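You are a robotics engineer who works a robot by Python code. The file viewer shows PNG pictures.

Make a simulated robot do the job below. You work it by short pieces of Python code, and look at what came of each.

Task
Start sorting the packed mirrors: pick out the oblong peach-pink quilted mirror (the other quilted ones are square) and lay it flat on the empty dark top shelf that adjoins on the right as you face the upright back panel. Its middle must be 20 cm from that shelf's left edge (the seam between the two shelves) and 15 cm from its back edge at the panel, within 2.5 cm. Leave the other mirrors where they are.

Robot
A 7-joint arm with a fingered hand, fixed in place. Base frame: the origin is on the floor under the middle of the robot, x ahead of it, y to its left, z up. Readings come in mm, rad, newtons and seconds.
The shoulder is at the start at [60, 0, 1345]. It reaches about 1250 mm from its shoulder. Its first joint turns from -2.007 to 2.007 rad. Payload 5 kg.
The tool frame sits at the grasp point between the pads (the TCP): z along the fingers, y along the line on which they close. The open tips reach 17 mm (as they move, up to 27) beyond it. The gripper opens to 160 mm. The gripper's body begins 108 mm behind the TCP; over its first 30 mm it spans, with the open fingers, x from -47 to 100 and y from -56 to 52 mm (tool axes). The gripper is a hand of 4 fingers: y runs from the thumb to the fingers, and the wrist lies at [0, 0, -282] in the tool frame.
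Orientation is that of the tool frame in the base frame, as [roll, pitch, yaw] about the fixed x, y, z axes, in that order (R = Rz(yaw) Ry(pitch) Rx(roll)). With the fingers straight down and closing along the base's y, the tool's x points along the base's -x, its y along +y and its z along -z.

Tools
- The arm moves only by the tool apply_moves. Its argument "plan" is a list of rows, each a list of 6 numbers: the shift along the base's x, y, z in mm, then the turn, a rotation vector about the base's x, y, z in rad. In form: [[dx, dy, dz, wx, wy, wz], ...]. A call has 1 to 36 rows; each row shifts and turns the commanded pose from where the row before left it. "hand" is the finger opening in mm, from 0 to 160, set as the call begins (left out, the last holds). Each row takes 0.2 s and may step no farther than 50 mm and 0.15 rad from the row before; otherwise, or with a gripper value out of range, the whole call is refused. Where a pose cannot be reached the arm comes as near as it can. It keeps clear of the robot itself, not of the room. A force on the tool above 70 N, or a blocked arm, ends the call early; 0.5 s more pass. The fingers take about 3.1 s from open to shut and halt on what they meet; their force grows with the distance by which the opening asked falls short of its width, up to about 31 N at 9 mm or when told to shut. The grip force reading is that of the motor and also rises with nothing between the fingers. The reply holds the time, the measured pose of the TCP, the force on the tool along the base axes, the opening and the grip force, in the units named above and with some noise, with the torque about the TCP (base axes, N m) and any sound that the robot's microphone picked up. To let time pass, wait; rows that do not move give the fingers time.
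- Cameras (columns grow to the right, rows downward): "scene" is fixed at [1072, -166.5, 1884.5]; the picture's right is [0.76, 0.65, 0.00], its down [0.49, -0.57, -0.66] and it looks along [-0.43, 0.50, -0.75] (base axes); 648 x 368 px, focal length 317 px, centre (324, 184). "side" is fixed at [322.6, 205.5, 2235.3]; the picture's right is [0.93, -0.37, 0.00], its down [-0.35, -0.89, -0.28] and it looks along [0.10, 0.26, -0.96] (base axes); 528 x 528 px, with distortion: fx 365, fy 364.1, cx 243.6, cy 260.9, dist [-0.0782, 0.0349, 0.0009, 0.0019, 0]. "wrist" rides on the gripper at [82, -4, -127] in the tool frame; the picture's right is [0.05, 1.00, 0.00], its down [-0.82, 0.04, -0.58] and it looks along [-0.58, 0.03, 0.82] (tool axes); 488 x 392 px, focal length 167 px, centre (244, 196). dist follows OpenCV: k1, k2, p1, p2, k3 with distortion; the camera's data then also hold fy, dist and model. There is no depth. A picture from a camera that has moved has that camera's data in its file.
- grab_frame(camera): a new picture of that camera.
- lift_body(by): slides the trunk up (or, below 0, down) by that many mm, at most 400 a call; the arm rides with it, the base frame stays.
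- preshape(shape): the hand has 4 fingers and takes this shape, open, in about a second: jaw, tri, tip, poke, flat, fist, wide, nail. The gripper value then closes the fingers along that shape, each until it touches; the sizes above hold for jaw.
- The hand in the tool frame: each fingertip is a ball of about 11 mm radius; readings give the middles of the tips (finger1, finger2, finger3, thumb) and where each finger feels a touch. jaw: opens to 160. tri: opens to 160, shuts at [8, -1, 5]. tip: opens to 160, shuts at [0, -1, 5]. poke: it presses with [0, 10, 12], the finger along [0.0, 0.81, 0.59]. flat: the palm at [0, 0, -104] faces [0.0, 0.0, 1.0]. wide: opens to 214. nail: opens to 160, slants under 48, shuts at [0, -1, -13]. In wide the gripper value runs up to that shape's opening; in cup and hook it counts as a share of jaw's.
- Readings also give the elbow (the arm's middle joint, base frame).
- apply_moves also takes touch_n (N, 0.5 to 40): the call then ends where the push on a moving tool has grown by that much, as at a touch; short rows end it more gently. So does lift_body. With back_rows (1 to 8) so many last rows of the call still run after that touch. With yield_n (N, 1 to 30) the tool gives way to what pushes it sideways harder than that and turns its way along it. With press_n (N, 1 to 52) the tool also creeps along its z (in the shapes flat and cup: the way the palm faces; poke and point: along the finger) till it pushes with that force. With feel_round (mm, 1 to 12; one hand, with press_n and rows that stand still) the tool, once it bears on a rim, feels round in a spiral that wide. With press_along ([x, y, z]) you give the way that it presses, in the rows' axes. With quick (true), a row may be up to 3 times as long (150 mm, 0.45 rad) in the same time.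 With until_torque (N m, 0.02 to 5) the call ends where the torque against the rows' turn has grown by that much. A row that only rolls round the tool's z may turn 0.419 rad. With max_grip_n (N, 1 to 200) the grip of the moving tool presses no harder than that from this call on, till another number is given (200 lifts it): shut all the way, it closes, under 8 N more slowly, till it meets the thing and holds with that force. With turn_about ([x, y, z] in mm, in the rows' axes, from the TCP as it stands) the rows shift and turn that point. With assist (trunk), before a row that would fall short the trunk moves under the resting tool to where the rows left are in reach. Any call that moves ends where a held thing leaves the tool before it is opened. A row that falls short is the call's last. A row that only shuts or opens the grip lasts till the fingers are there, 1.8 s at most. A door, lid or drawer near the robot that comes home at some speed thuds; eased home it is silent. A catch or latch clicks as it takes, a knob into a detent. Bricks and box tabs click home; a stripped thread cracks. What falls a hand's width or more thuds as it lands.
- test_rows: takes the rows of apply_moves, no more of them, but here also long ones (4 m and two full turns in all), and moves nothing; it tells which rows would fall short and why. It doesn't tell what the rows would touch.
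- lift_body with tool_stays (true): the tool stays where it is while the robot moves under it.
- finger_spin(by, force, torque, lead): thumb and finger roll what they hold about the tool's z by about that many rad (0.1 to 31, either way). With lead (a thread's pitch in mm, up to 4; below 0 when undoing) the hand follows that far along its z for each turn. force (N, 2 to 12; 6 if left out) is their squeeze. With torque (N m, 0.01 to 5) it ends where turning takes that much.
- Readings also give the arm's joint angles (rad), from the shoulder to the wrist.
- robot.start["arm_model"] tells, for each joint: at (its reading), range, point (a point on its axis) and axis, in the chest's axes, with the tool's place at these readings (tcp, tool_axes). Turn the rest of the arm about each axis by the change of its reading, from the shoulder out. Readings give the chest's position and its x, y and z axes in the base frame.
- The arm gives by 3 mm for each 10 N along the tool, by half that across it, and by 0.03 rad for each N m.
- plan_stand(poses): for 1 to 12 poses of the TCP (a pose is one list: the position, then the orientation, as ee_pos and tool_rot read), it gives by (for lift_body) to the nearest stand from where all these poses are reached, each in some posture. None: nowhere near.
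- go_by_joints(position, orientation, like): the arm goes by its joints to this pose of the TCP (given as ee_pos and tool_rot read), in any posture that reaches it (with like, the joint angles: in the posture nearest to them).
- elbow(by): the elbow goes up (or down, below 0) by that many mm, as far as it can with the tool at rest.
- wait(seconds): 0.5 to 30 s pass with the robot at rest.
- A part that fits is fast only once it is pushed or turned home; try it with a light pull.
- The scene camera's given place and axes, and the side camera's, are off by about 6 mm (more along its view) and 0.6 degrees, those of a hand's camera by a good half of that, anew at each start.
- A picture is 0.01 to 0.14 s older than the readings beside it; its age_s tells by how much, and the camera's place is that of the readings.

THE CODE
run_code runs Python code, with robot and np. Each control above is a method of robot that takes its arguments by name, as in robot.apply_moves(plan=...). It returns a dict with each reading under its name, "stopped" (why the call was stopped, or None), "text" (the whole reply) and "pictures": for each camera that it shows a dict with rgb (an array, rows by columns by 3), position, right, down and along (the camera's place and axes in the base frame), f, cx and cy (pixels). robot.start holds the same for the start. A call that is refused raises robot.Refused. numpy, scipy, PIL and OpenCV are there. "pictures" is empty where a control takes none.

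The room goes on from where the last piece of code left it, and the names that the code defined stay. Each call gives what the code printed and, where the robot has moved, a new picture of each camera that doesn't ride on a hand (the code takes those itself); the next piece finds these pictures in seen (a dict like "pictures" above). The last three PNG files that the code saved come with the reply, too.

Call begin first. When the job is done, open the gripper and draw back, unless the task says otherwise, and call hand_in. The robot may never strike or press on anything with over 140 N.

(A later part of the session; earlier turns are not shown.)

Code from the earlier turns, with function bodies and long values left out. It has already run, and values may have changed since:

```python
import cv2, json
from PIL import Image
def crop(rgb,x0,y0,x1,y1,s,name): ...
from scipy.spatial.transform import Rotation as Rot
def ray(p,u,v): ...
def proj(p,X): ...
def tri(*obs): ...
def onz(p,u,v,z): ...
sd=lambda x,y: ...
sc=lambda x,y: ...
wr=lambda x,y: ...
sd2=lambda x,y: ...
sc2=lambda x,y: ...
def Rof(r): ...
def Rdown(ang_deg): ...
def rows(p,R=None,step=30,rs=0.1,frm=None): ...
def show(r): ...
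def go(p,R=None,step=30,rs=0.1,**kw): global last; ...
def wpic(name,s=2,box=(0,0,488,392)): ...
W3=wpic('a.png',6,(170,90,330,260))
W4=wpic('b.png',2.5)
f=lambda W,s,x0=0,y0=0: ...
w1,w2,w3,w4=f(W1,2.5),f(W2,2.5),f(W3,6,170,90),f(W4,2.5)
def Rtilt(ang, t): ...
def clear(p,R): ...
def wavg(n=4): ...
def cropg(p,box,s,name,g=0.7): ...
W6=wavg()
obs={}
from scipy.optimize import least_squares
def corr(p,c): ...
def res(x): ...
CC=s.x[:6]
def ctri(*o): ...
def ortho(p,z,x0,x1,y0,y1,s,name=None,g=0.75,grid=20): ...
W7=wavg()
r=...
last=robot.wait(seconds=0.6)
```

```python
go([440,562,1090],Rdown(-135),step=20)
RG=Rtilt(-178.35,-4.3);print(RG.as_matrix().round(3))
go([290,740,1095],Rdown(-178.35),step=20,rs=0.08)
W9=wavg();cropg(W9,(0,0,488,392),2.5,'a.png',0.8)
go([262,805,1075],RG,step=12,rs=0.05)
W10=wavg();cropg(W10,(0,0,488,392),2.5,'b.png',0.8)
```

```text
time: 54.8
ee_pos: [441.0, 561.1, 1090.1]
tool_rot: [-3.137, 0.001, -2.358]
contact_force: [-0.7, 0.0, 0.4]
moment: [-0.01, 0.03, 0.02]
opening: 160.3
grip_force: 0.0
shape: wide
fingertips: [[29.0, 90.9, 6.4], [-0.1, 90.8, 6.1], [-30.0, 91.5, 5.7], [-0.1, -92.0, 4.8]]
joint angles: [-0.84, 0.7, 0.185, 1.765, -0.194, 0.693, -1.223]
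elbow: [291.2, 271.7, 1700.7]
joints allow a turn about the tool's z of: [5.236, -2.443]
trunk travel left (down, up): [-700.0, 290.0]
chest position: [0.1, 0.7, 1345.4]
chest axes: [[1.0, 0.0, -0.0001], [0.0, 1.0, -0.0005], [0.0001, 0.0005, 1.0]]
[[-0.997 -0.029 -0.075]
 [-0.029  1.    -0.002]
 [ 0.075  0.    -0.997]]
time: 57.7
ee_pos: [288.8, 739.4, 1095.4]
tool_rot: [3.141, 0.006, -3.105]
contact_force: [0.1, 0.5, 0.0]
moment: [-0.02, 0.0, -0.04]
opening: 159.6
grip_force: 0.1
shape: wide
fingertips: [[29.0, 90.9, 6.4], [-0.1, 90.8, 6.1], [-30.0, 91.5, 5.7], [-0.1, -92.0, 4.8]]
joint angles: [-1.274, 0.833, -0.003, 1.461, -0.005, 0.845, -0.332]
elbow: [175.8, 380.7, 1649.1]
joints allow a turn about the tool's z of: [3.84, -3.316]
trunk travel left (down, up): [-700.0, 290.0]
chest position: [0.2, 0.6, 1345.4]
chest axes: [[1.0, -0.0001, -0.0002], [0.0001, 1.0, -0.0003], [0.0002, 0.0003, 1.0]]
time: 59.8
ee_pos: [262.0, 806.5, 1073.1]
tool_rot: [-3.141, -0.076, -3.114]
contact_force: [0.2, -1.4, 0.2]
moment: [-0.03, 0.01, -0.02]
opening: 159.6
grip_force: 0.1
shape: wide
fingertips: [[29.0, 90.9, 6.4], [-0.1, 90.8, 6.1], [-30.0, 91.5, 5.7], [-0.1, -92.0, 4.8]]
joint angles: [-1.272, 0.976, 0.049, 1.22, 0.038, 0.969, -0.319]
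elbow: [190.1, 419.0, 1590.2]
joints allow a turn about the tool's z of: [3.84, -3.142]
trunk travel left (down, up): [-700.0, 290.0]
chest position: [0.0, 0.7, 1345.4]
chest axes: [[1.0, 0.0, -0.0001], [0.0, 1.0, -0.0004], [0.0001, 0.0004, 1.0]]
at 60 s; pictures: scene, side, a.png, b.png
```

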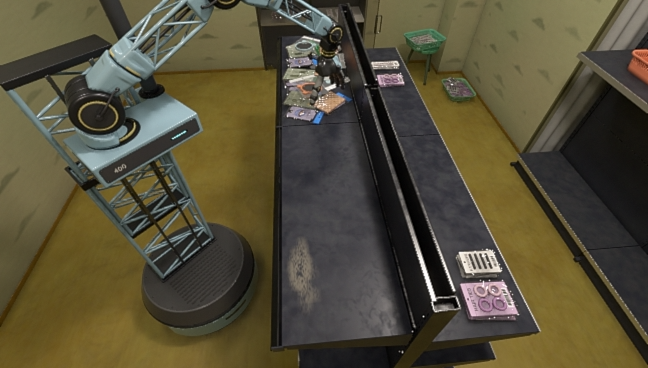

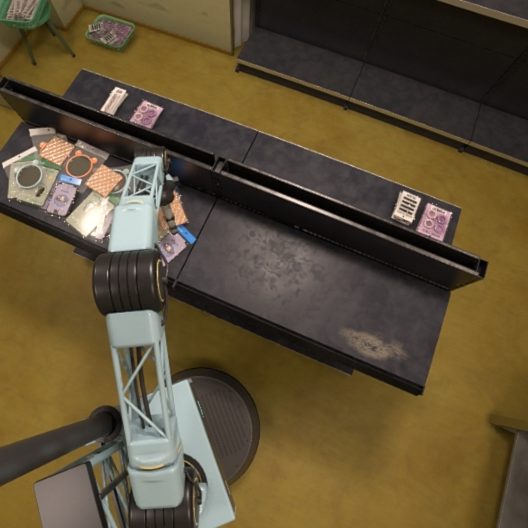

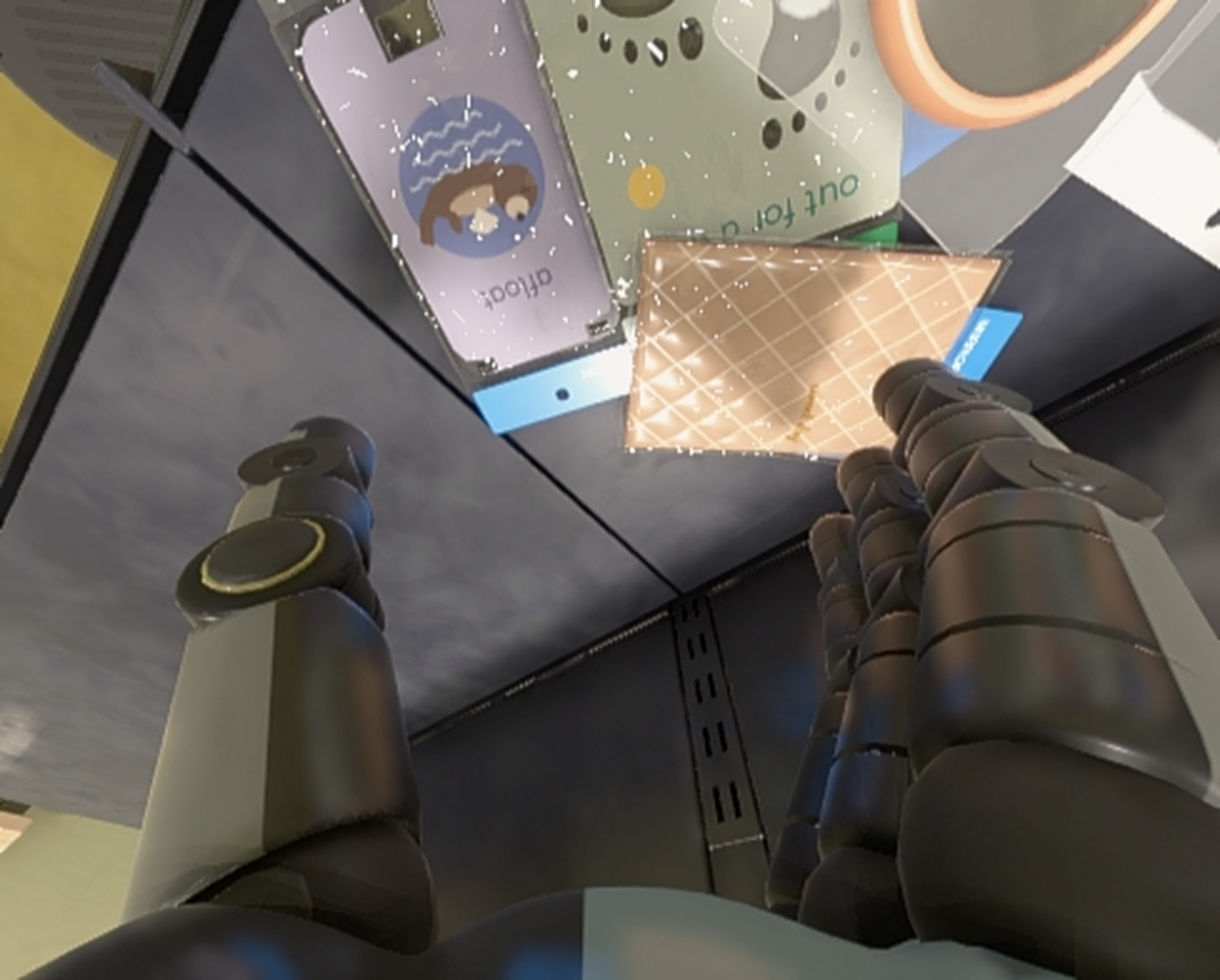

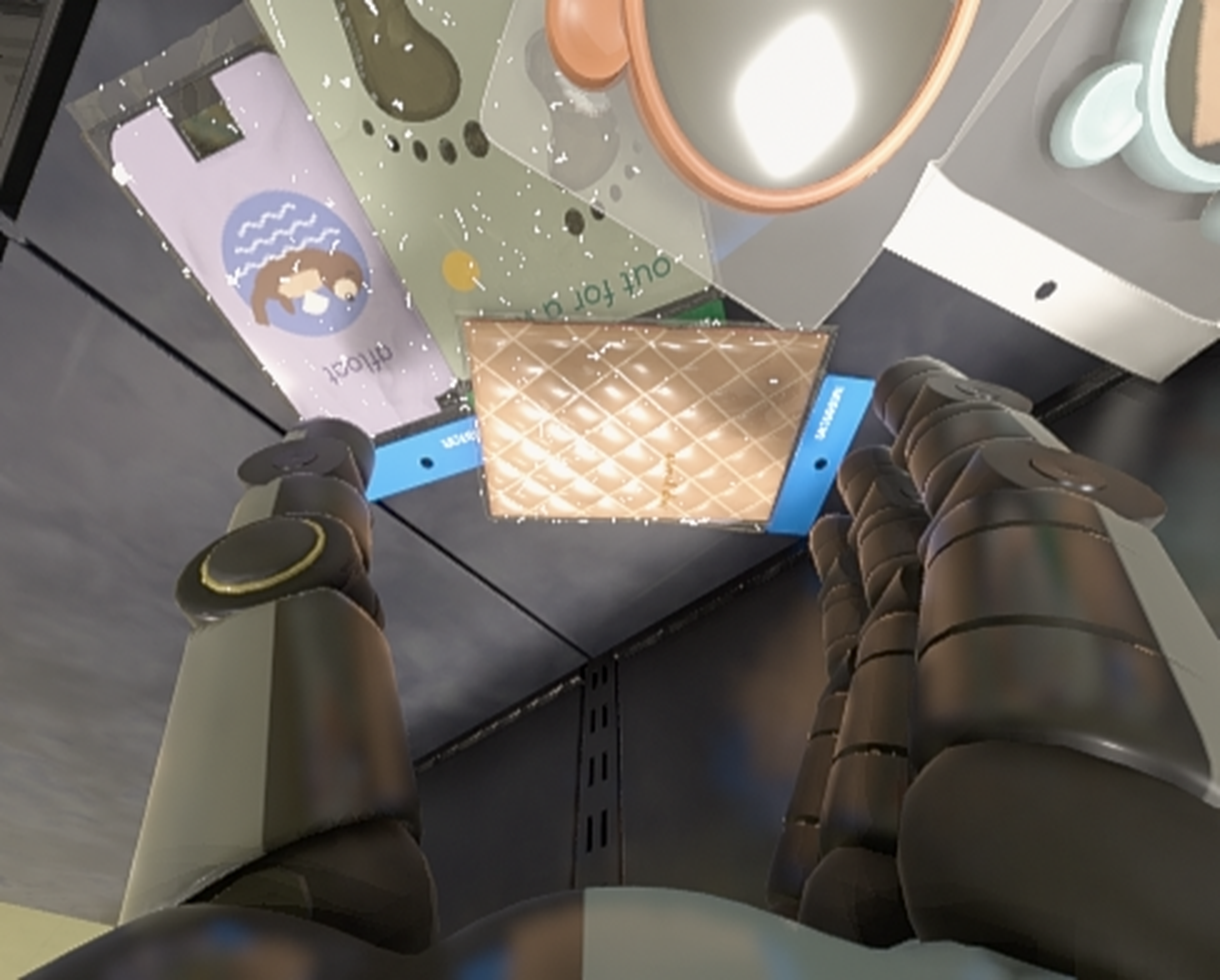

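```python
w9,w10,w7=f(W9,2.5),f(W10,2.5),f(W7,2.5)
obs['NR']+=[w9(626,447),w10(490,516)]
obs['NL']+=[w9(645,239),w10(465,321),w7(1195,369)]
obs['FL']+=[w9(1005,260),w10(831,332)]
obs['FR']+=[w10(765,524)]
obs['sun']+=[w9(646,187),w10(461,271)]
obs['hdr far L']+=[w9(1023,313),w10(873,380)]
obs['hdr hole']+=[w10(820,464)]
obs['hole2']+=[w9(562,394),w10(427,463)]
obs['seamback']=[w1(370,358),w2(309,397),w4(347,408),w9(680,595),w10(589,659)]
names=list(obs)
def corr(p,c):
    B=np.c_[p['right'],p['down'],p['along']];B2=B@Rot.from_rotvec(c[3:6]).as_matrix()
    q=dict(p);q['position']=p['position']+B@c[:3];q['right'],q['down'],q['along']=B2.T
    if len(c)>6:q['f']=p['f']*(1+c[6])
    return q
def res(x):
    c=x[:7];r=[]
    for i,n in enumerate(names):
        for p,u,v in obs[n]: r+=list((proj(corr(p,c),x[7+3*i:10+3*i])-[u,v])/0.7)
    r.append((x[7+3*names.index('seamback')+2]-1000)/1.)
    return np.r_[r,c[:2]/3.5,c[2]/8,c[3:6]/0.007,c[6]/0.01]
x0=np.r_[np.zeros(7),np.concatenate([tri(*obs[n])[0] for n in names])]
s=least_squares(res,x0);CC=s.x[:7];print(CC.round(4),np.sqrt(np.mean(s.fun**2)))
PT={n:s.x[7+3*i:10+3*i].round(1) for i,n in enumerate(names)}
for n in PT:print(n,PT[n])
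print('centre',np.mean([PT[k] for k in('NR','NL','FL','FR')],0))
for W,q in((W7,[(1083,0),(1000,180),(920,352),(880,440),(810,590)]),(W9,[(192,153),(400,342),(600,523),(680,595)]),(W10,[(25,243),(270,422),(400,517),(589,659)]),(W4,[(347,408),(600,418),(880,431)])):
    print('seam',[list(onz(*f(corr(W,CC),2.5)(*a),1000)[:2]) for a in q])
for W,q in((W7,[(0,571),(160,576),(400,585),(780,598)]),(W9,[(412,735),(680,595),(805,530),(1040,410),(1219,325)]),(W10,[(415,762),(589,659),(805,537)]),(W4,[(185,0),(347,408)])):
    print('back',[list(onz(*f(corr(W,CC),2.5)(*a),1000)[:2]) for a in q])
cropg(W10,(190,190,350,330),7,'a.png',0.55)
```

```text
[ 1.67320e+00 -2.65270e+00  1.35652e+01 -3.80000e-03 -2.00000e-03
  3.40000e-03  1.40000e-03] 0.8578415011733042
NR [ 318.6  750.2 1019.1]
NL [ 225.8  747.7 1025.6]
FL [ 220.5  890.7 1021.7]
FR [ 314.7  891.1 1018. ]
hdr far R [ 329.8  924.5 1004.9]
hdr far L [ 241.4  925.5 1006.8]
sun [ 209.1  746.3 1017.9]
hdr hole [ 285.5  916.2 1004.9]
hole2 [ 298.8  715.9 1005. ]
seamback [ 452.4  805.6 1000.3]
centre [ 269.9    819.925 1021.1  ]
seam [[np.float64(223.3), np.float64(580.0)], [np.float64(260.0), np.float64(617.5)], [np.float64(312.3), np.float64(670.2)], [np.float64(349.6), np.float64(708.6)], [np.float64(445.0), np.float64(804.8)]]
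seam [[np.float64(213.6), np.float64(569.8)], [np.float64(280.7), np.float64(635.3)], [np.float64(388.2), np.float64(741.0)], [np.float64(453.7), np.float64(805.8)]]
seam [[np.float64(213.3), np.float64(569.1)], [np.float64(284.1), np.float64(640.0)], [np.float64(337.3), np.float64(693.2)], [np.float64(453.2), np.float64(805.1)]]
seam [[np.float64(452.7), np.float64(806.5)], [np.float64(362.7), np.float64(716.4)], [np.float64(258.0), np.float64(613.2)]]
back [[np.float64(897.6), np.float64(364.0)], [np.float64(812.1), np.float64(449.2)], [np.float64(682.5), np.float64(580.9)], [np.float64(467.5), np.float64(797.3)]]
back [[np.float64(697.7), np.float64(562.0)], [np.float64(453.7), np.float64(805.8)], [np.float64(383.1), np.float64(876.7)], [np.float64(288.8), np.float64(973.6)], [np.float64(239.7), np.float64(1029.4)]]
back [[np.float64(605.0), np.float64(657.3)], [np.float64(453.2), np.float64(805.1)], [np.float64(334.9), np.float64(925.7)]]
back [[np.float64(554.7), np.float64(714.3)], [np.float64(452.7), np.float64(806.5)]]
at 60 s; pictures: a.png
```

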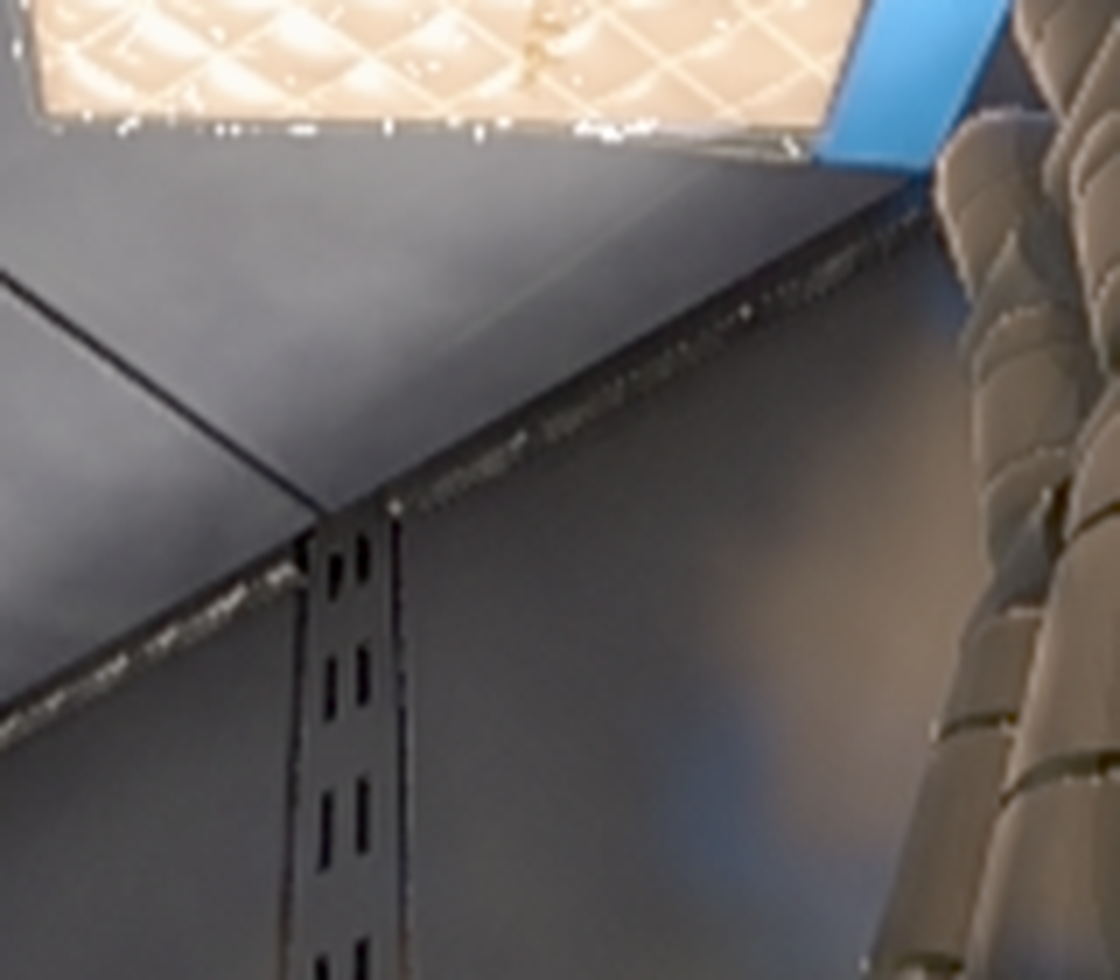

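```python
RG=Rtilt(-178.4,-3.3)
go([276,820.5,1060],RG,step=8,rs=0.05,hand=165)
go([277,821,1043],RG,step=5,touch_n=3)
W11=wavg();cropg(W11,(90,90,400,260),4,'a.png',0.8)
```

```text
time: 61.0
ee_pos: [277.1, 819.1, 1060.9]
tool_rot: [-3.139, -0.064, -3.117]
contact_force: [-0.4, -0.9, -0.1]
moment: [0.0, -0.02, -0.01]
opening: 161.5
grip_force: 0.0
shape: wide
fingertips: [[30.2, 92.5, 4.8], [-0.3, 93.4, 4.9], [-29.9, 93.0, 4.6], [0.0, -95.3, 2.8]]
joint angles: [-1.269, 1.025, 0.044, 1.15, 0.03, 0.988, -0.323]
elbow: [192.4, 430.1, 1564.0]
joints allow a turn about the tool's z of: [3.84, -3.142]
trunk travel left (down, up): [-700.0, 290.0]
chest position: [-0.3, 0.5, 1345.4]
chest axes: [[1.0, 0.0, 0.0001], [0.0, 1.0, -0.0003], [-0.0001, 0.0003, 1.0]]
time: 62.3
ee_pos: [275.7, 821.9, 1041.4]
tool_rot: [3.137, -0.059, -3.113]
contact_force: [-0.6, 0.1, -0.1]
moment: [0.01, -0.01, 0.0]
opening: 161.5
grip_force: 0.1
shape: wide
fingertips: [[30.2, 92.5, 4.8], [-0.3, 93.4, 4.9], [-29.9, 93.0, 4.6], [0.0, -95.3, 2.8]]
joint angles: [-1.272, 1.045, 0.042, 1.15, 0.024, 0.96, -0.318]
elbow: [192.2, 434.1, 1557.8]
joints allow a turn about the tool's z of: [3.84, -3.142]
trunk travel left (down, up): [-700.0, 290.0]
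chest position: [0.0, 0.7, 1345.4]
chest axes: [[1.0, 0.0, -0.0001], [0.0, 1.0, -0.0004], [0.0001, 0.0004, 1.0]]
at 62 s; pictures: scene, side, a.png
```

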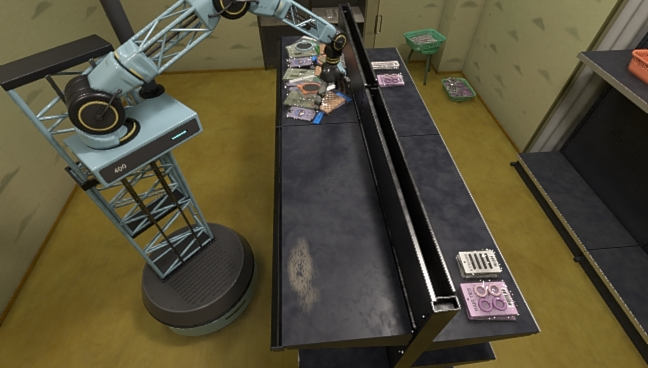

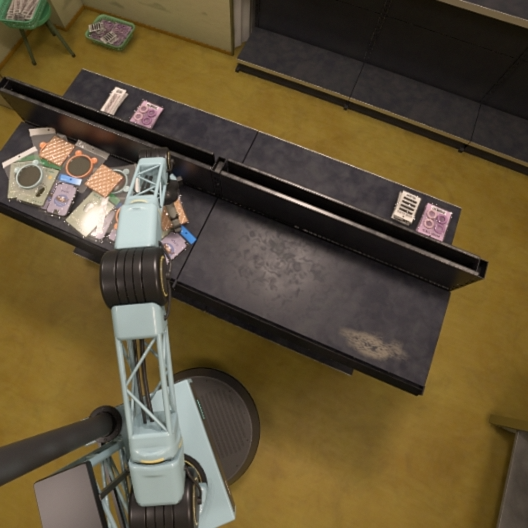

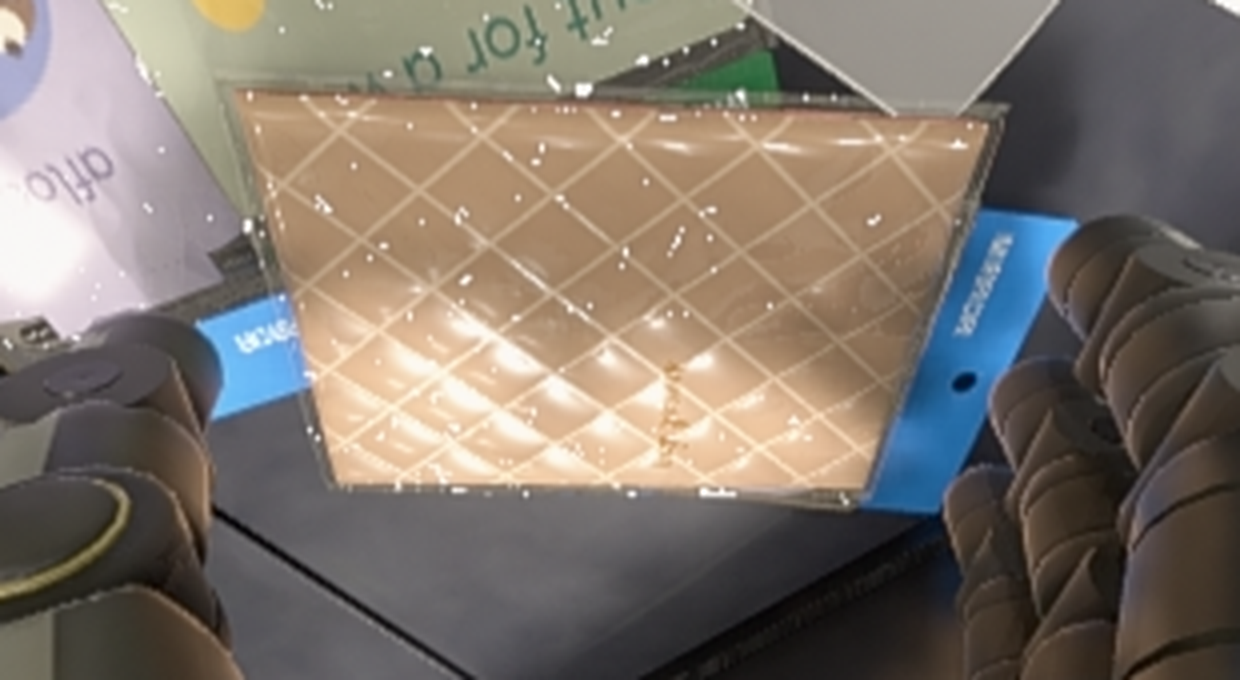

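```python
go([277.5,821,1023.5],RG,step=1.5,touch_n=2,hand=160)
last=robot.wait(seconds=0.6);print(last['text'])
W12=wavg();cropg(W12,(90,90,400,260),4,'a.png',0.8)
```

```text
time: 65.4
ee_pos: [277.6, 820.9, 1024.0]
tool_rot: [-3.138, -0.052, -3.115]
contact_force: [0.4, -0.8, -0.1]
moment: [0.03, 0.03, 0.01]
opening: 161.2
grip_force: 0.1
shape: wide
fingertips: [[29.7, 92.0, 6.4], [-0.2, 90.9, 5.6], [-30.0, 91.4, 5.3], [0.0, -92.3, 3.9]]
joint angles: [-1.276, 1.07, 0.038, 1.143, 0.019, 0.948, -0.314]
elbow: [194.2, 439.5, 1547.7]
joints allow a turn about the tool's z of: [3.84, -3.142]
trunk travel left (down, up): [-700.0, 290.0]
chest position: [0.1, 0.6, 1345.4]
chest axes: [[1.0, 0.0, -0.0002], [0.0, 1.0, -0.0004], [0.0002, 0.0004, 1.0]]
time: 66.0
ee_pos: [277.4, 821.0, 1024.0]
tool_rot: [-3.138, -0.052, -3.115]
contact_force: [-0.3, -1.2, -0.2]
mean force: [-0.3, -0.16, 0.1]
moment: [0.01, 0.0, -0.02]
opening: 161.2
grip_force: 0.1
shape: wide
fingertips: [[29.7, 92.0, 6.4], [-0.2, 90.9, 5.6], [-30.0, 91.4, 5.3], [0.0, -92.3, 3.9]]
joint angles: [-1.276, 1.07, 0.038, 1.143, 0.017, 0.948, -0.314]
elbow: [194.2, 439.5, 1547.7]
trunk travel left (down, up): [-700.0, 290.0]
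chest position: [-0.1, 0.8, 1345.4]
chest axes: [[1.0, 0.0, 0.0], [0.0, 1.0, -0.0005], [0.0, 0.0005, 1.0]]
at 66 s; pictures: scene, side, a.png
```

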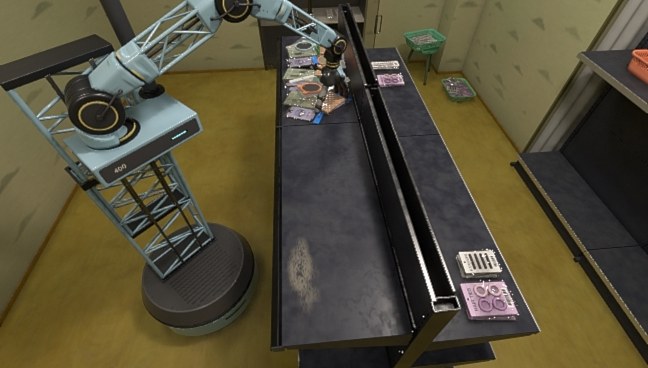

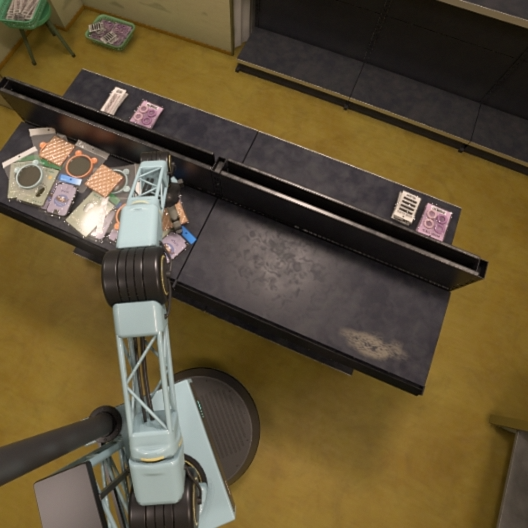

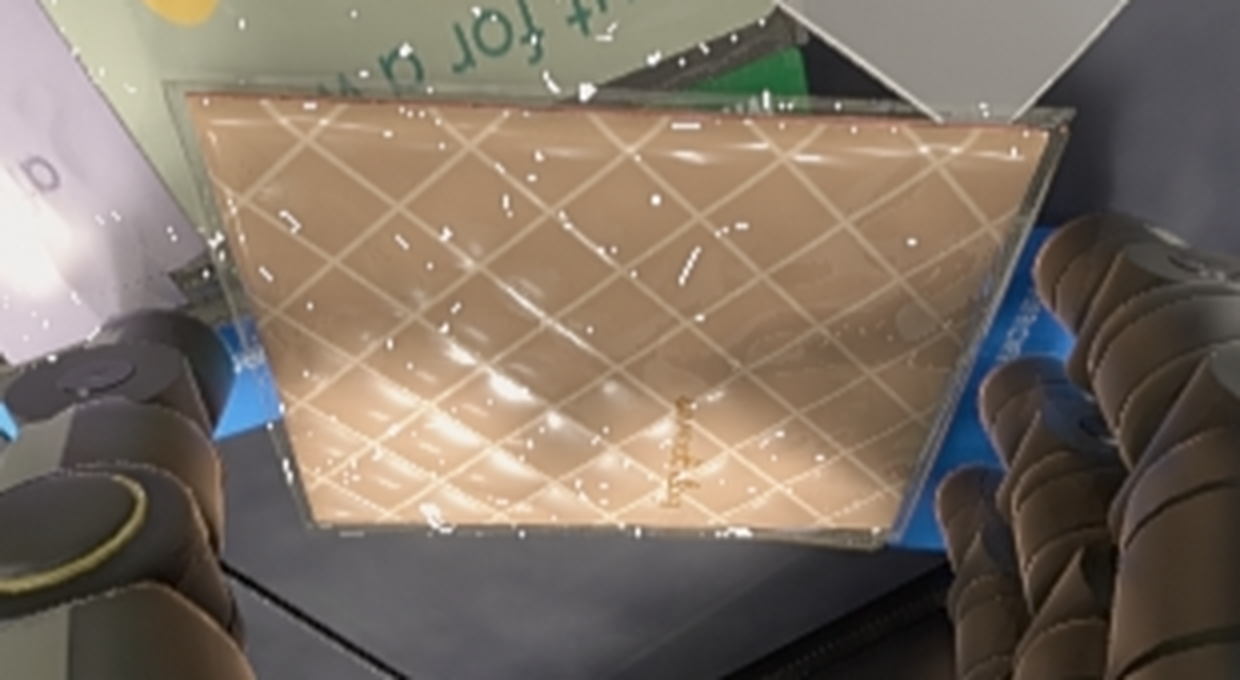

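```python
last=robot.apply_moves(plan=[[0,0,-0.5,0,0,0]]*2,touch_n=2);print(last['text'])
last=robot.apply_moves(plan=[[0]*6]*10,hand=125,max_grip_n=7);print(last['text'])
W13=wavg();cropg(W13,(90,90,400,260),4,'a.png',0.8)
```

```text
time: 67.1
ee_pos: [277.4, 820.2, 1023.3]
tool_rot: [-3.138, -0.052, -3.115]
contact_force: [-0.8, -0.7, -0.5]
moment: [-0.03, 0.02, 0.03]
opening: 161.2
grip_force: 0.1
shape: wide
fingertips: [[29.7, 92.0, 6.4], [-0.2, 90.9, 5.6], [-30.0, 91.4, 5.3], [0.0, -92.3, 3.9]]
joint angles: [-1.276, 1.07, 0.038, 1.143, 0.017, 0.948, -0.314]
elbow: [194.2, 439.5, 1547.7]
joints allow a turn about the tool's z of: [3.84, -3.142]
trunk travel left (down, up): [-700.0, 290.0]
chest position: [0.0, 0.7, 1345.4]
chest axes: [[1.0, 0.0, 0.0], [0.0, 1.0, -0.0005], [0.0, 0.0005, 1.0]]
time: 69.9
ee_pos: [277.3, 820.3, 1023.8]
tool_rot: [-3.136, -0.052, -3.115]
contact_force: [0.0, 0.2, 2.0]
mean force: [0.25, 0.55, 1.41]
moment: [-0.07, 0.0, 0.02]
opening: 139.5
grip_force: 7.1
shape: wide
fingertips: [[30.3, 79.2, 5.7], [0.3, 79.1, 7.0], [-29.7, 79.5, 6.1], [-0.1, -85.3, 4.6]]
touch: [[29.7, 69.7, 5.7], [-0.1, 69.4, 6.9], [-30.3, 70.3, 5.7], [-0.7, -75.0, 0.5]]
joint angles: [-1.276, 1.07, 0.038, 1.143, 0.017, 0.948, -0.314]
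elbow: [194.2, 439.5, 1547.7]
joints allow a turn about the tool's z of: [3.84, -3.142]
trunk travel left (down, up): [-700.0, 290.0]
chest position: [-0.1, 0.7, 1345.4]
chest axes: [[1.0, 0.0, 0.0], [0.0, 1.0, -0.0004], [0.0, 0.0004, 1.0]]
at 71 s; pictures: scene, side, a.png
```

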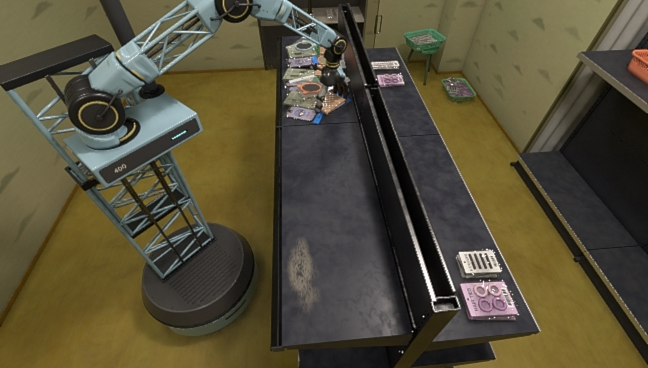

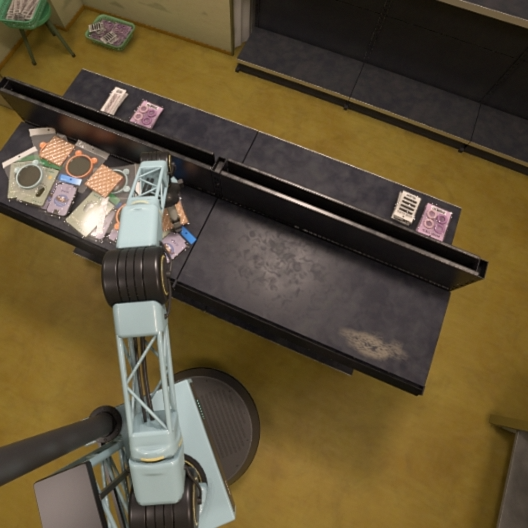

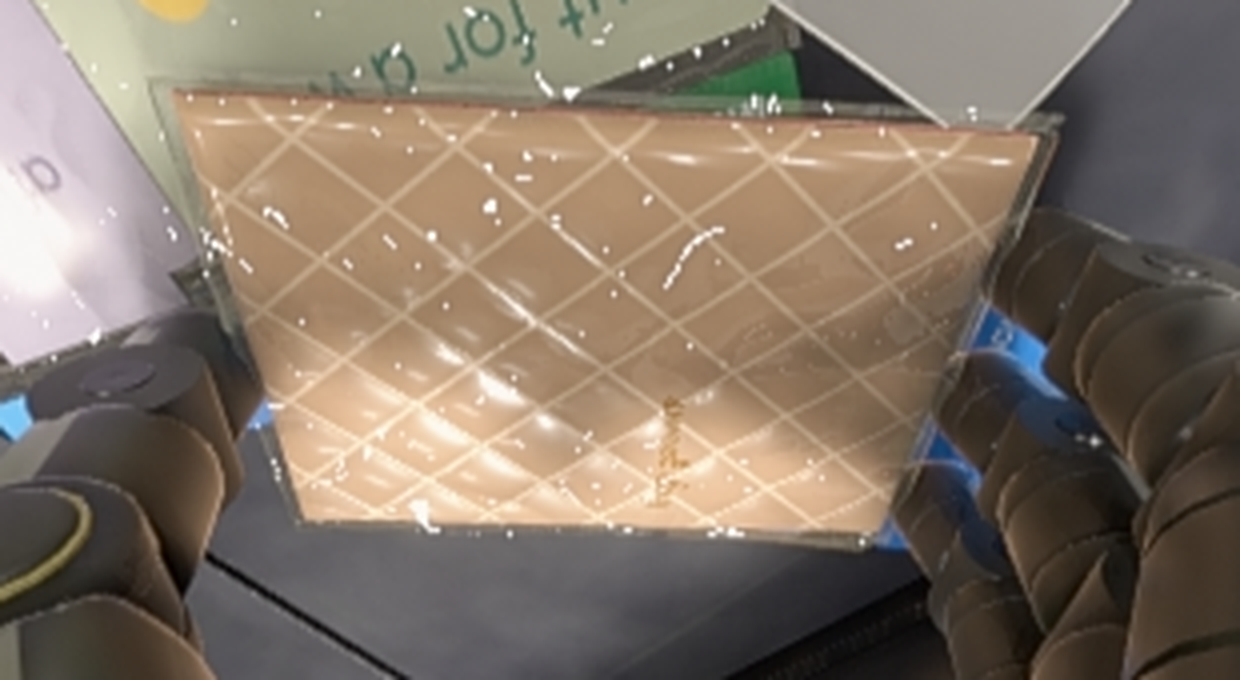

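```python
last=robot.apply_moves(plan=[[0]*6]*3+[[0,0,2,0,0,0]]*5+[[-0.5,-0.5,3,0,0,0]]*5+[[0]*6]*3,max_grip_n=10);print(last['text'])
W14=wavg();cropg(W14,(0,0,488,392),2.5,'a.png',0.8)
crop(robot.grab_frame(camera='scene')['pictures']['scene']['rgb'],270,50,380,140,9,'b.png')
```

```text
time: 74.9
ee_pos: [276.3, 818.5, 1048.0]
tool_rot: [-3.138, -0.052, -3.115]
contact_force: [-0.1, -0.6, -0.7]
mean force: [0.06, 0.17, -0.64]
moment: [-0.05, -0.07, 0.01]
opening: 138.4
grip_force: 9.8
shape: wide
fingertips: [[30.3, 79.2, 5.7], [0.3, 79.5, 6.7], [-29.7, 79.5, 6.1], [-0.1, -84.9, 4.5]]
touch: [[29.8, 70.0, 6.3], [-0.1, 70.7, 5.2], [-30.0, 70.3, 6.0], [-0.6, -75.0, 0.9]]
joint angles: [-1.285, 1.031, 0.024, 1.161, 0.035, 0.965, -0.321]
elbow: [186.9, 432.0, 1564.6]
joints allow a turn about the tool's z of: [3.84, -3.142]
trunk travel left (down, up): [-700.0, 290.0]
chest position: [-0.1, 0.8, 1345.6]
chest axes: [[1.0, 0.0, 0.0], [0.0, 1.0, -0.0005], [0.0, 0.0005, 1.0]]
at 75 s; pictures: scene, side, a.png, b.png
```

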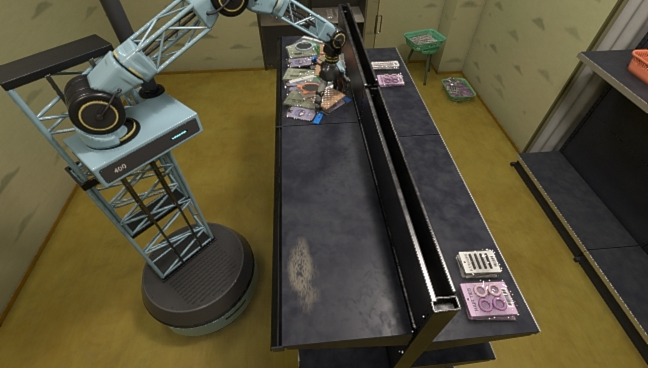

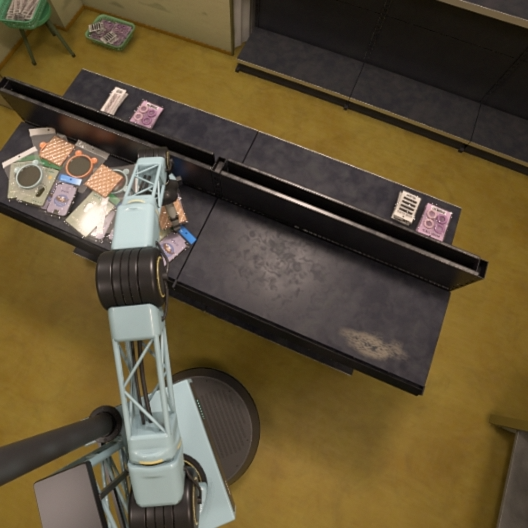

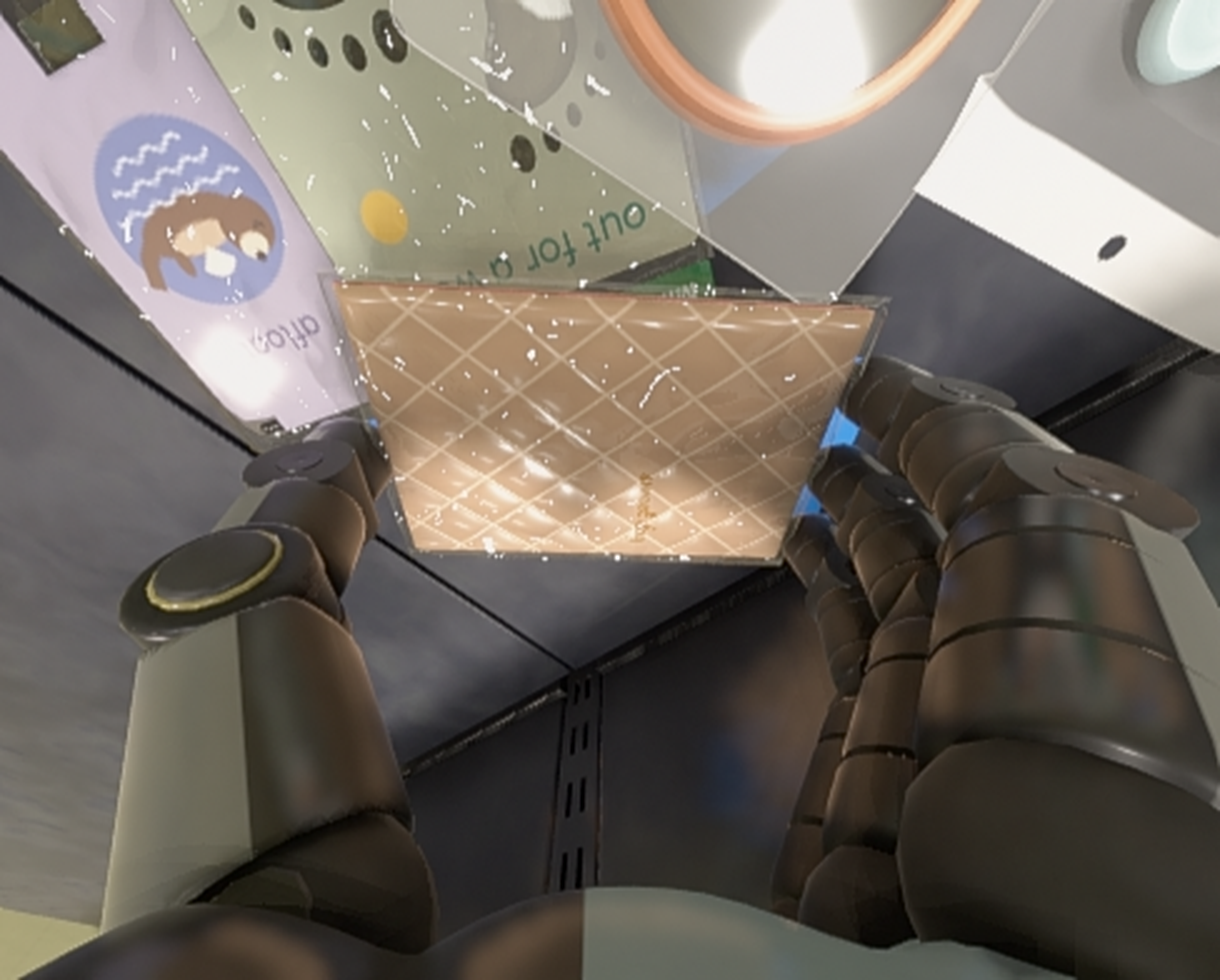

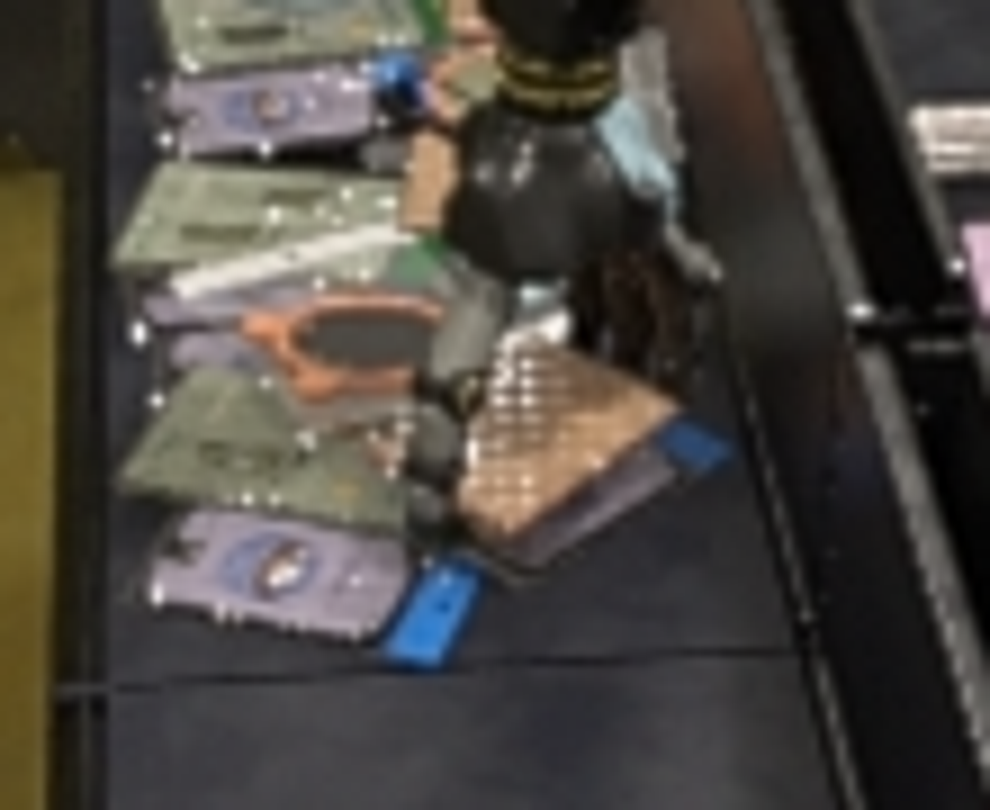

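```python
corner=np.array([453,806.]);rt=np.array([.708,-.706]);fr=np.array([-.706,-.708])
T=corner+200*rt+150*fr;RP=Rdown(-134.9)
tcp=T-RP.apply([7.4,-2.3,0])[:2];print(T,tcp)
go([272,805,1065],RG,step=5)
r=go([370,685,1065],Rtilt(-157,-1.5),step=10,rs=0.03)
if not r['stopped']:
    go([tcp[0],tcp[1],1040],RP,step=10,rs=0.03)
W15=wavg();cropg(W15,(0,0,488,392),2.5,'a.png',0.7)
```

```text
[488.7 558.6] [492.294268   565.46521941]
time: 76.3
ee_pos: [270.6, 803.7, 1065.5]
tool_rot: [3.137, -0.055, -3.114]
contact_force: [0.0, 0.2, -1.6]
moment: [0.03, -0.05, 0.02]
opening: 138.4
grip_force: 10.4
shape: wide
fingertips: [[30.3, 79.2, 5.7], [0.3, 79.5, 6.7], [-29.7, 79.5, 6.1], [-0.1, -84.9, 4.5]]
touch: [[30.7, 70.3, 6.1], [0.2, 70.3, 5.6], [-29.5, 69.8, 5.6], [0.3, -75.0, 0.8]]
joint angles: [-1.279, 0.979, 0.03, 1.23, 0.037, 0.942, -0.325]
elbow: [184.7, 420.0, 1586.5]
joints allow a turn about the tool's z of: [3.84, -3.142]
trunk travel left (down, up): [-700.0, 290.0]
chest position: [-0.1, 0.6, 1345.6]
chest axes: [[1.0, 0.0, 0.0], [0.0, 1.0, -0.0004], [0.0, 0.0004, 1.0]]
time: 80.2
ee_pos: [369.9, 684.5, 1064.7]
tool_rot: [-3.141, -0.036, -2.737]
contact_force: [-0.1, -0.2, -0.4]
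moment: [0.02, -0.06, -0.01]
opening: 137.2
grip_force: 9.9
shape: wide
fingertips: [[30.1, 77.6, 5.7], [-0.1, 77.7, 4.9], [-29.2, 78.4, 5.8], [-0.1, -84.9, 4.5]]
touch: [[29.9, 70.1, 5.7], [-0.5, 69.9, 5.8], [-29.9, 70.4, 5.8], [-0.2, -75.7, 0.7]]
joint angles: [-1.07, 0.852, 0.101, 1.506, -0.073, 0.813, -0.785]
elbow: [249.0, 356.1, 1643.1]
joints allow a turn about the tool's z of: [4.538, -2.793]
trunk travel left (down, up): [-700.0, 290.0]
chest position: [0.0, 0.7, 1345.8]
chest axes: [[1.0, 0.0, -0.0001], [0.0, 1.0, -0.0004], [0.0001, 0.0004, 1.0]]
time: 84.2
ee_pos: [490.6, 568.2, 1038.8]
tool_rot: [3.138, 0.007, -2.351]
contact_force: [0.6, 0.9, -1.3]
moment: [0.01, 0.0, 0.02]
opening: 137.2
grip_force: 10.2
shape: wide
fingertips: [[30.1, 77.6, 5.7], [-0.1, 77.7, 4.9], [-29.2, 78.4, 5.8], [-0.1, -84.9, 4.5]]
touch: [[30.1, 69.5, 5.5], [0.1, 70.5, 6.5], [-30.2, 70.6, 5.6], [0.2, -74.9, 0.9]]
joint angles: [-0.798, 0.819, 0.171, 1.663, -0.199, 0.67, -1.29]
elbow: [329.5, 285.7, 1655.3]
joints allow a turn about the tool's z of: [5.236, -2.269]
trunk travel left (down, up): [-700.0, 290.0]
chest position: [0.8, -0.6, 1343.8]
chest axes: [[1.0, 0.0001, -0.0002], [-0.0001, 1.0, -0.0005], [0.0002, 0.0005, 1.0]]
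at 84 s; pictures: scene, side, a.png
```

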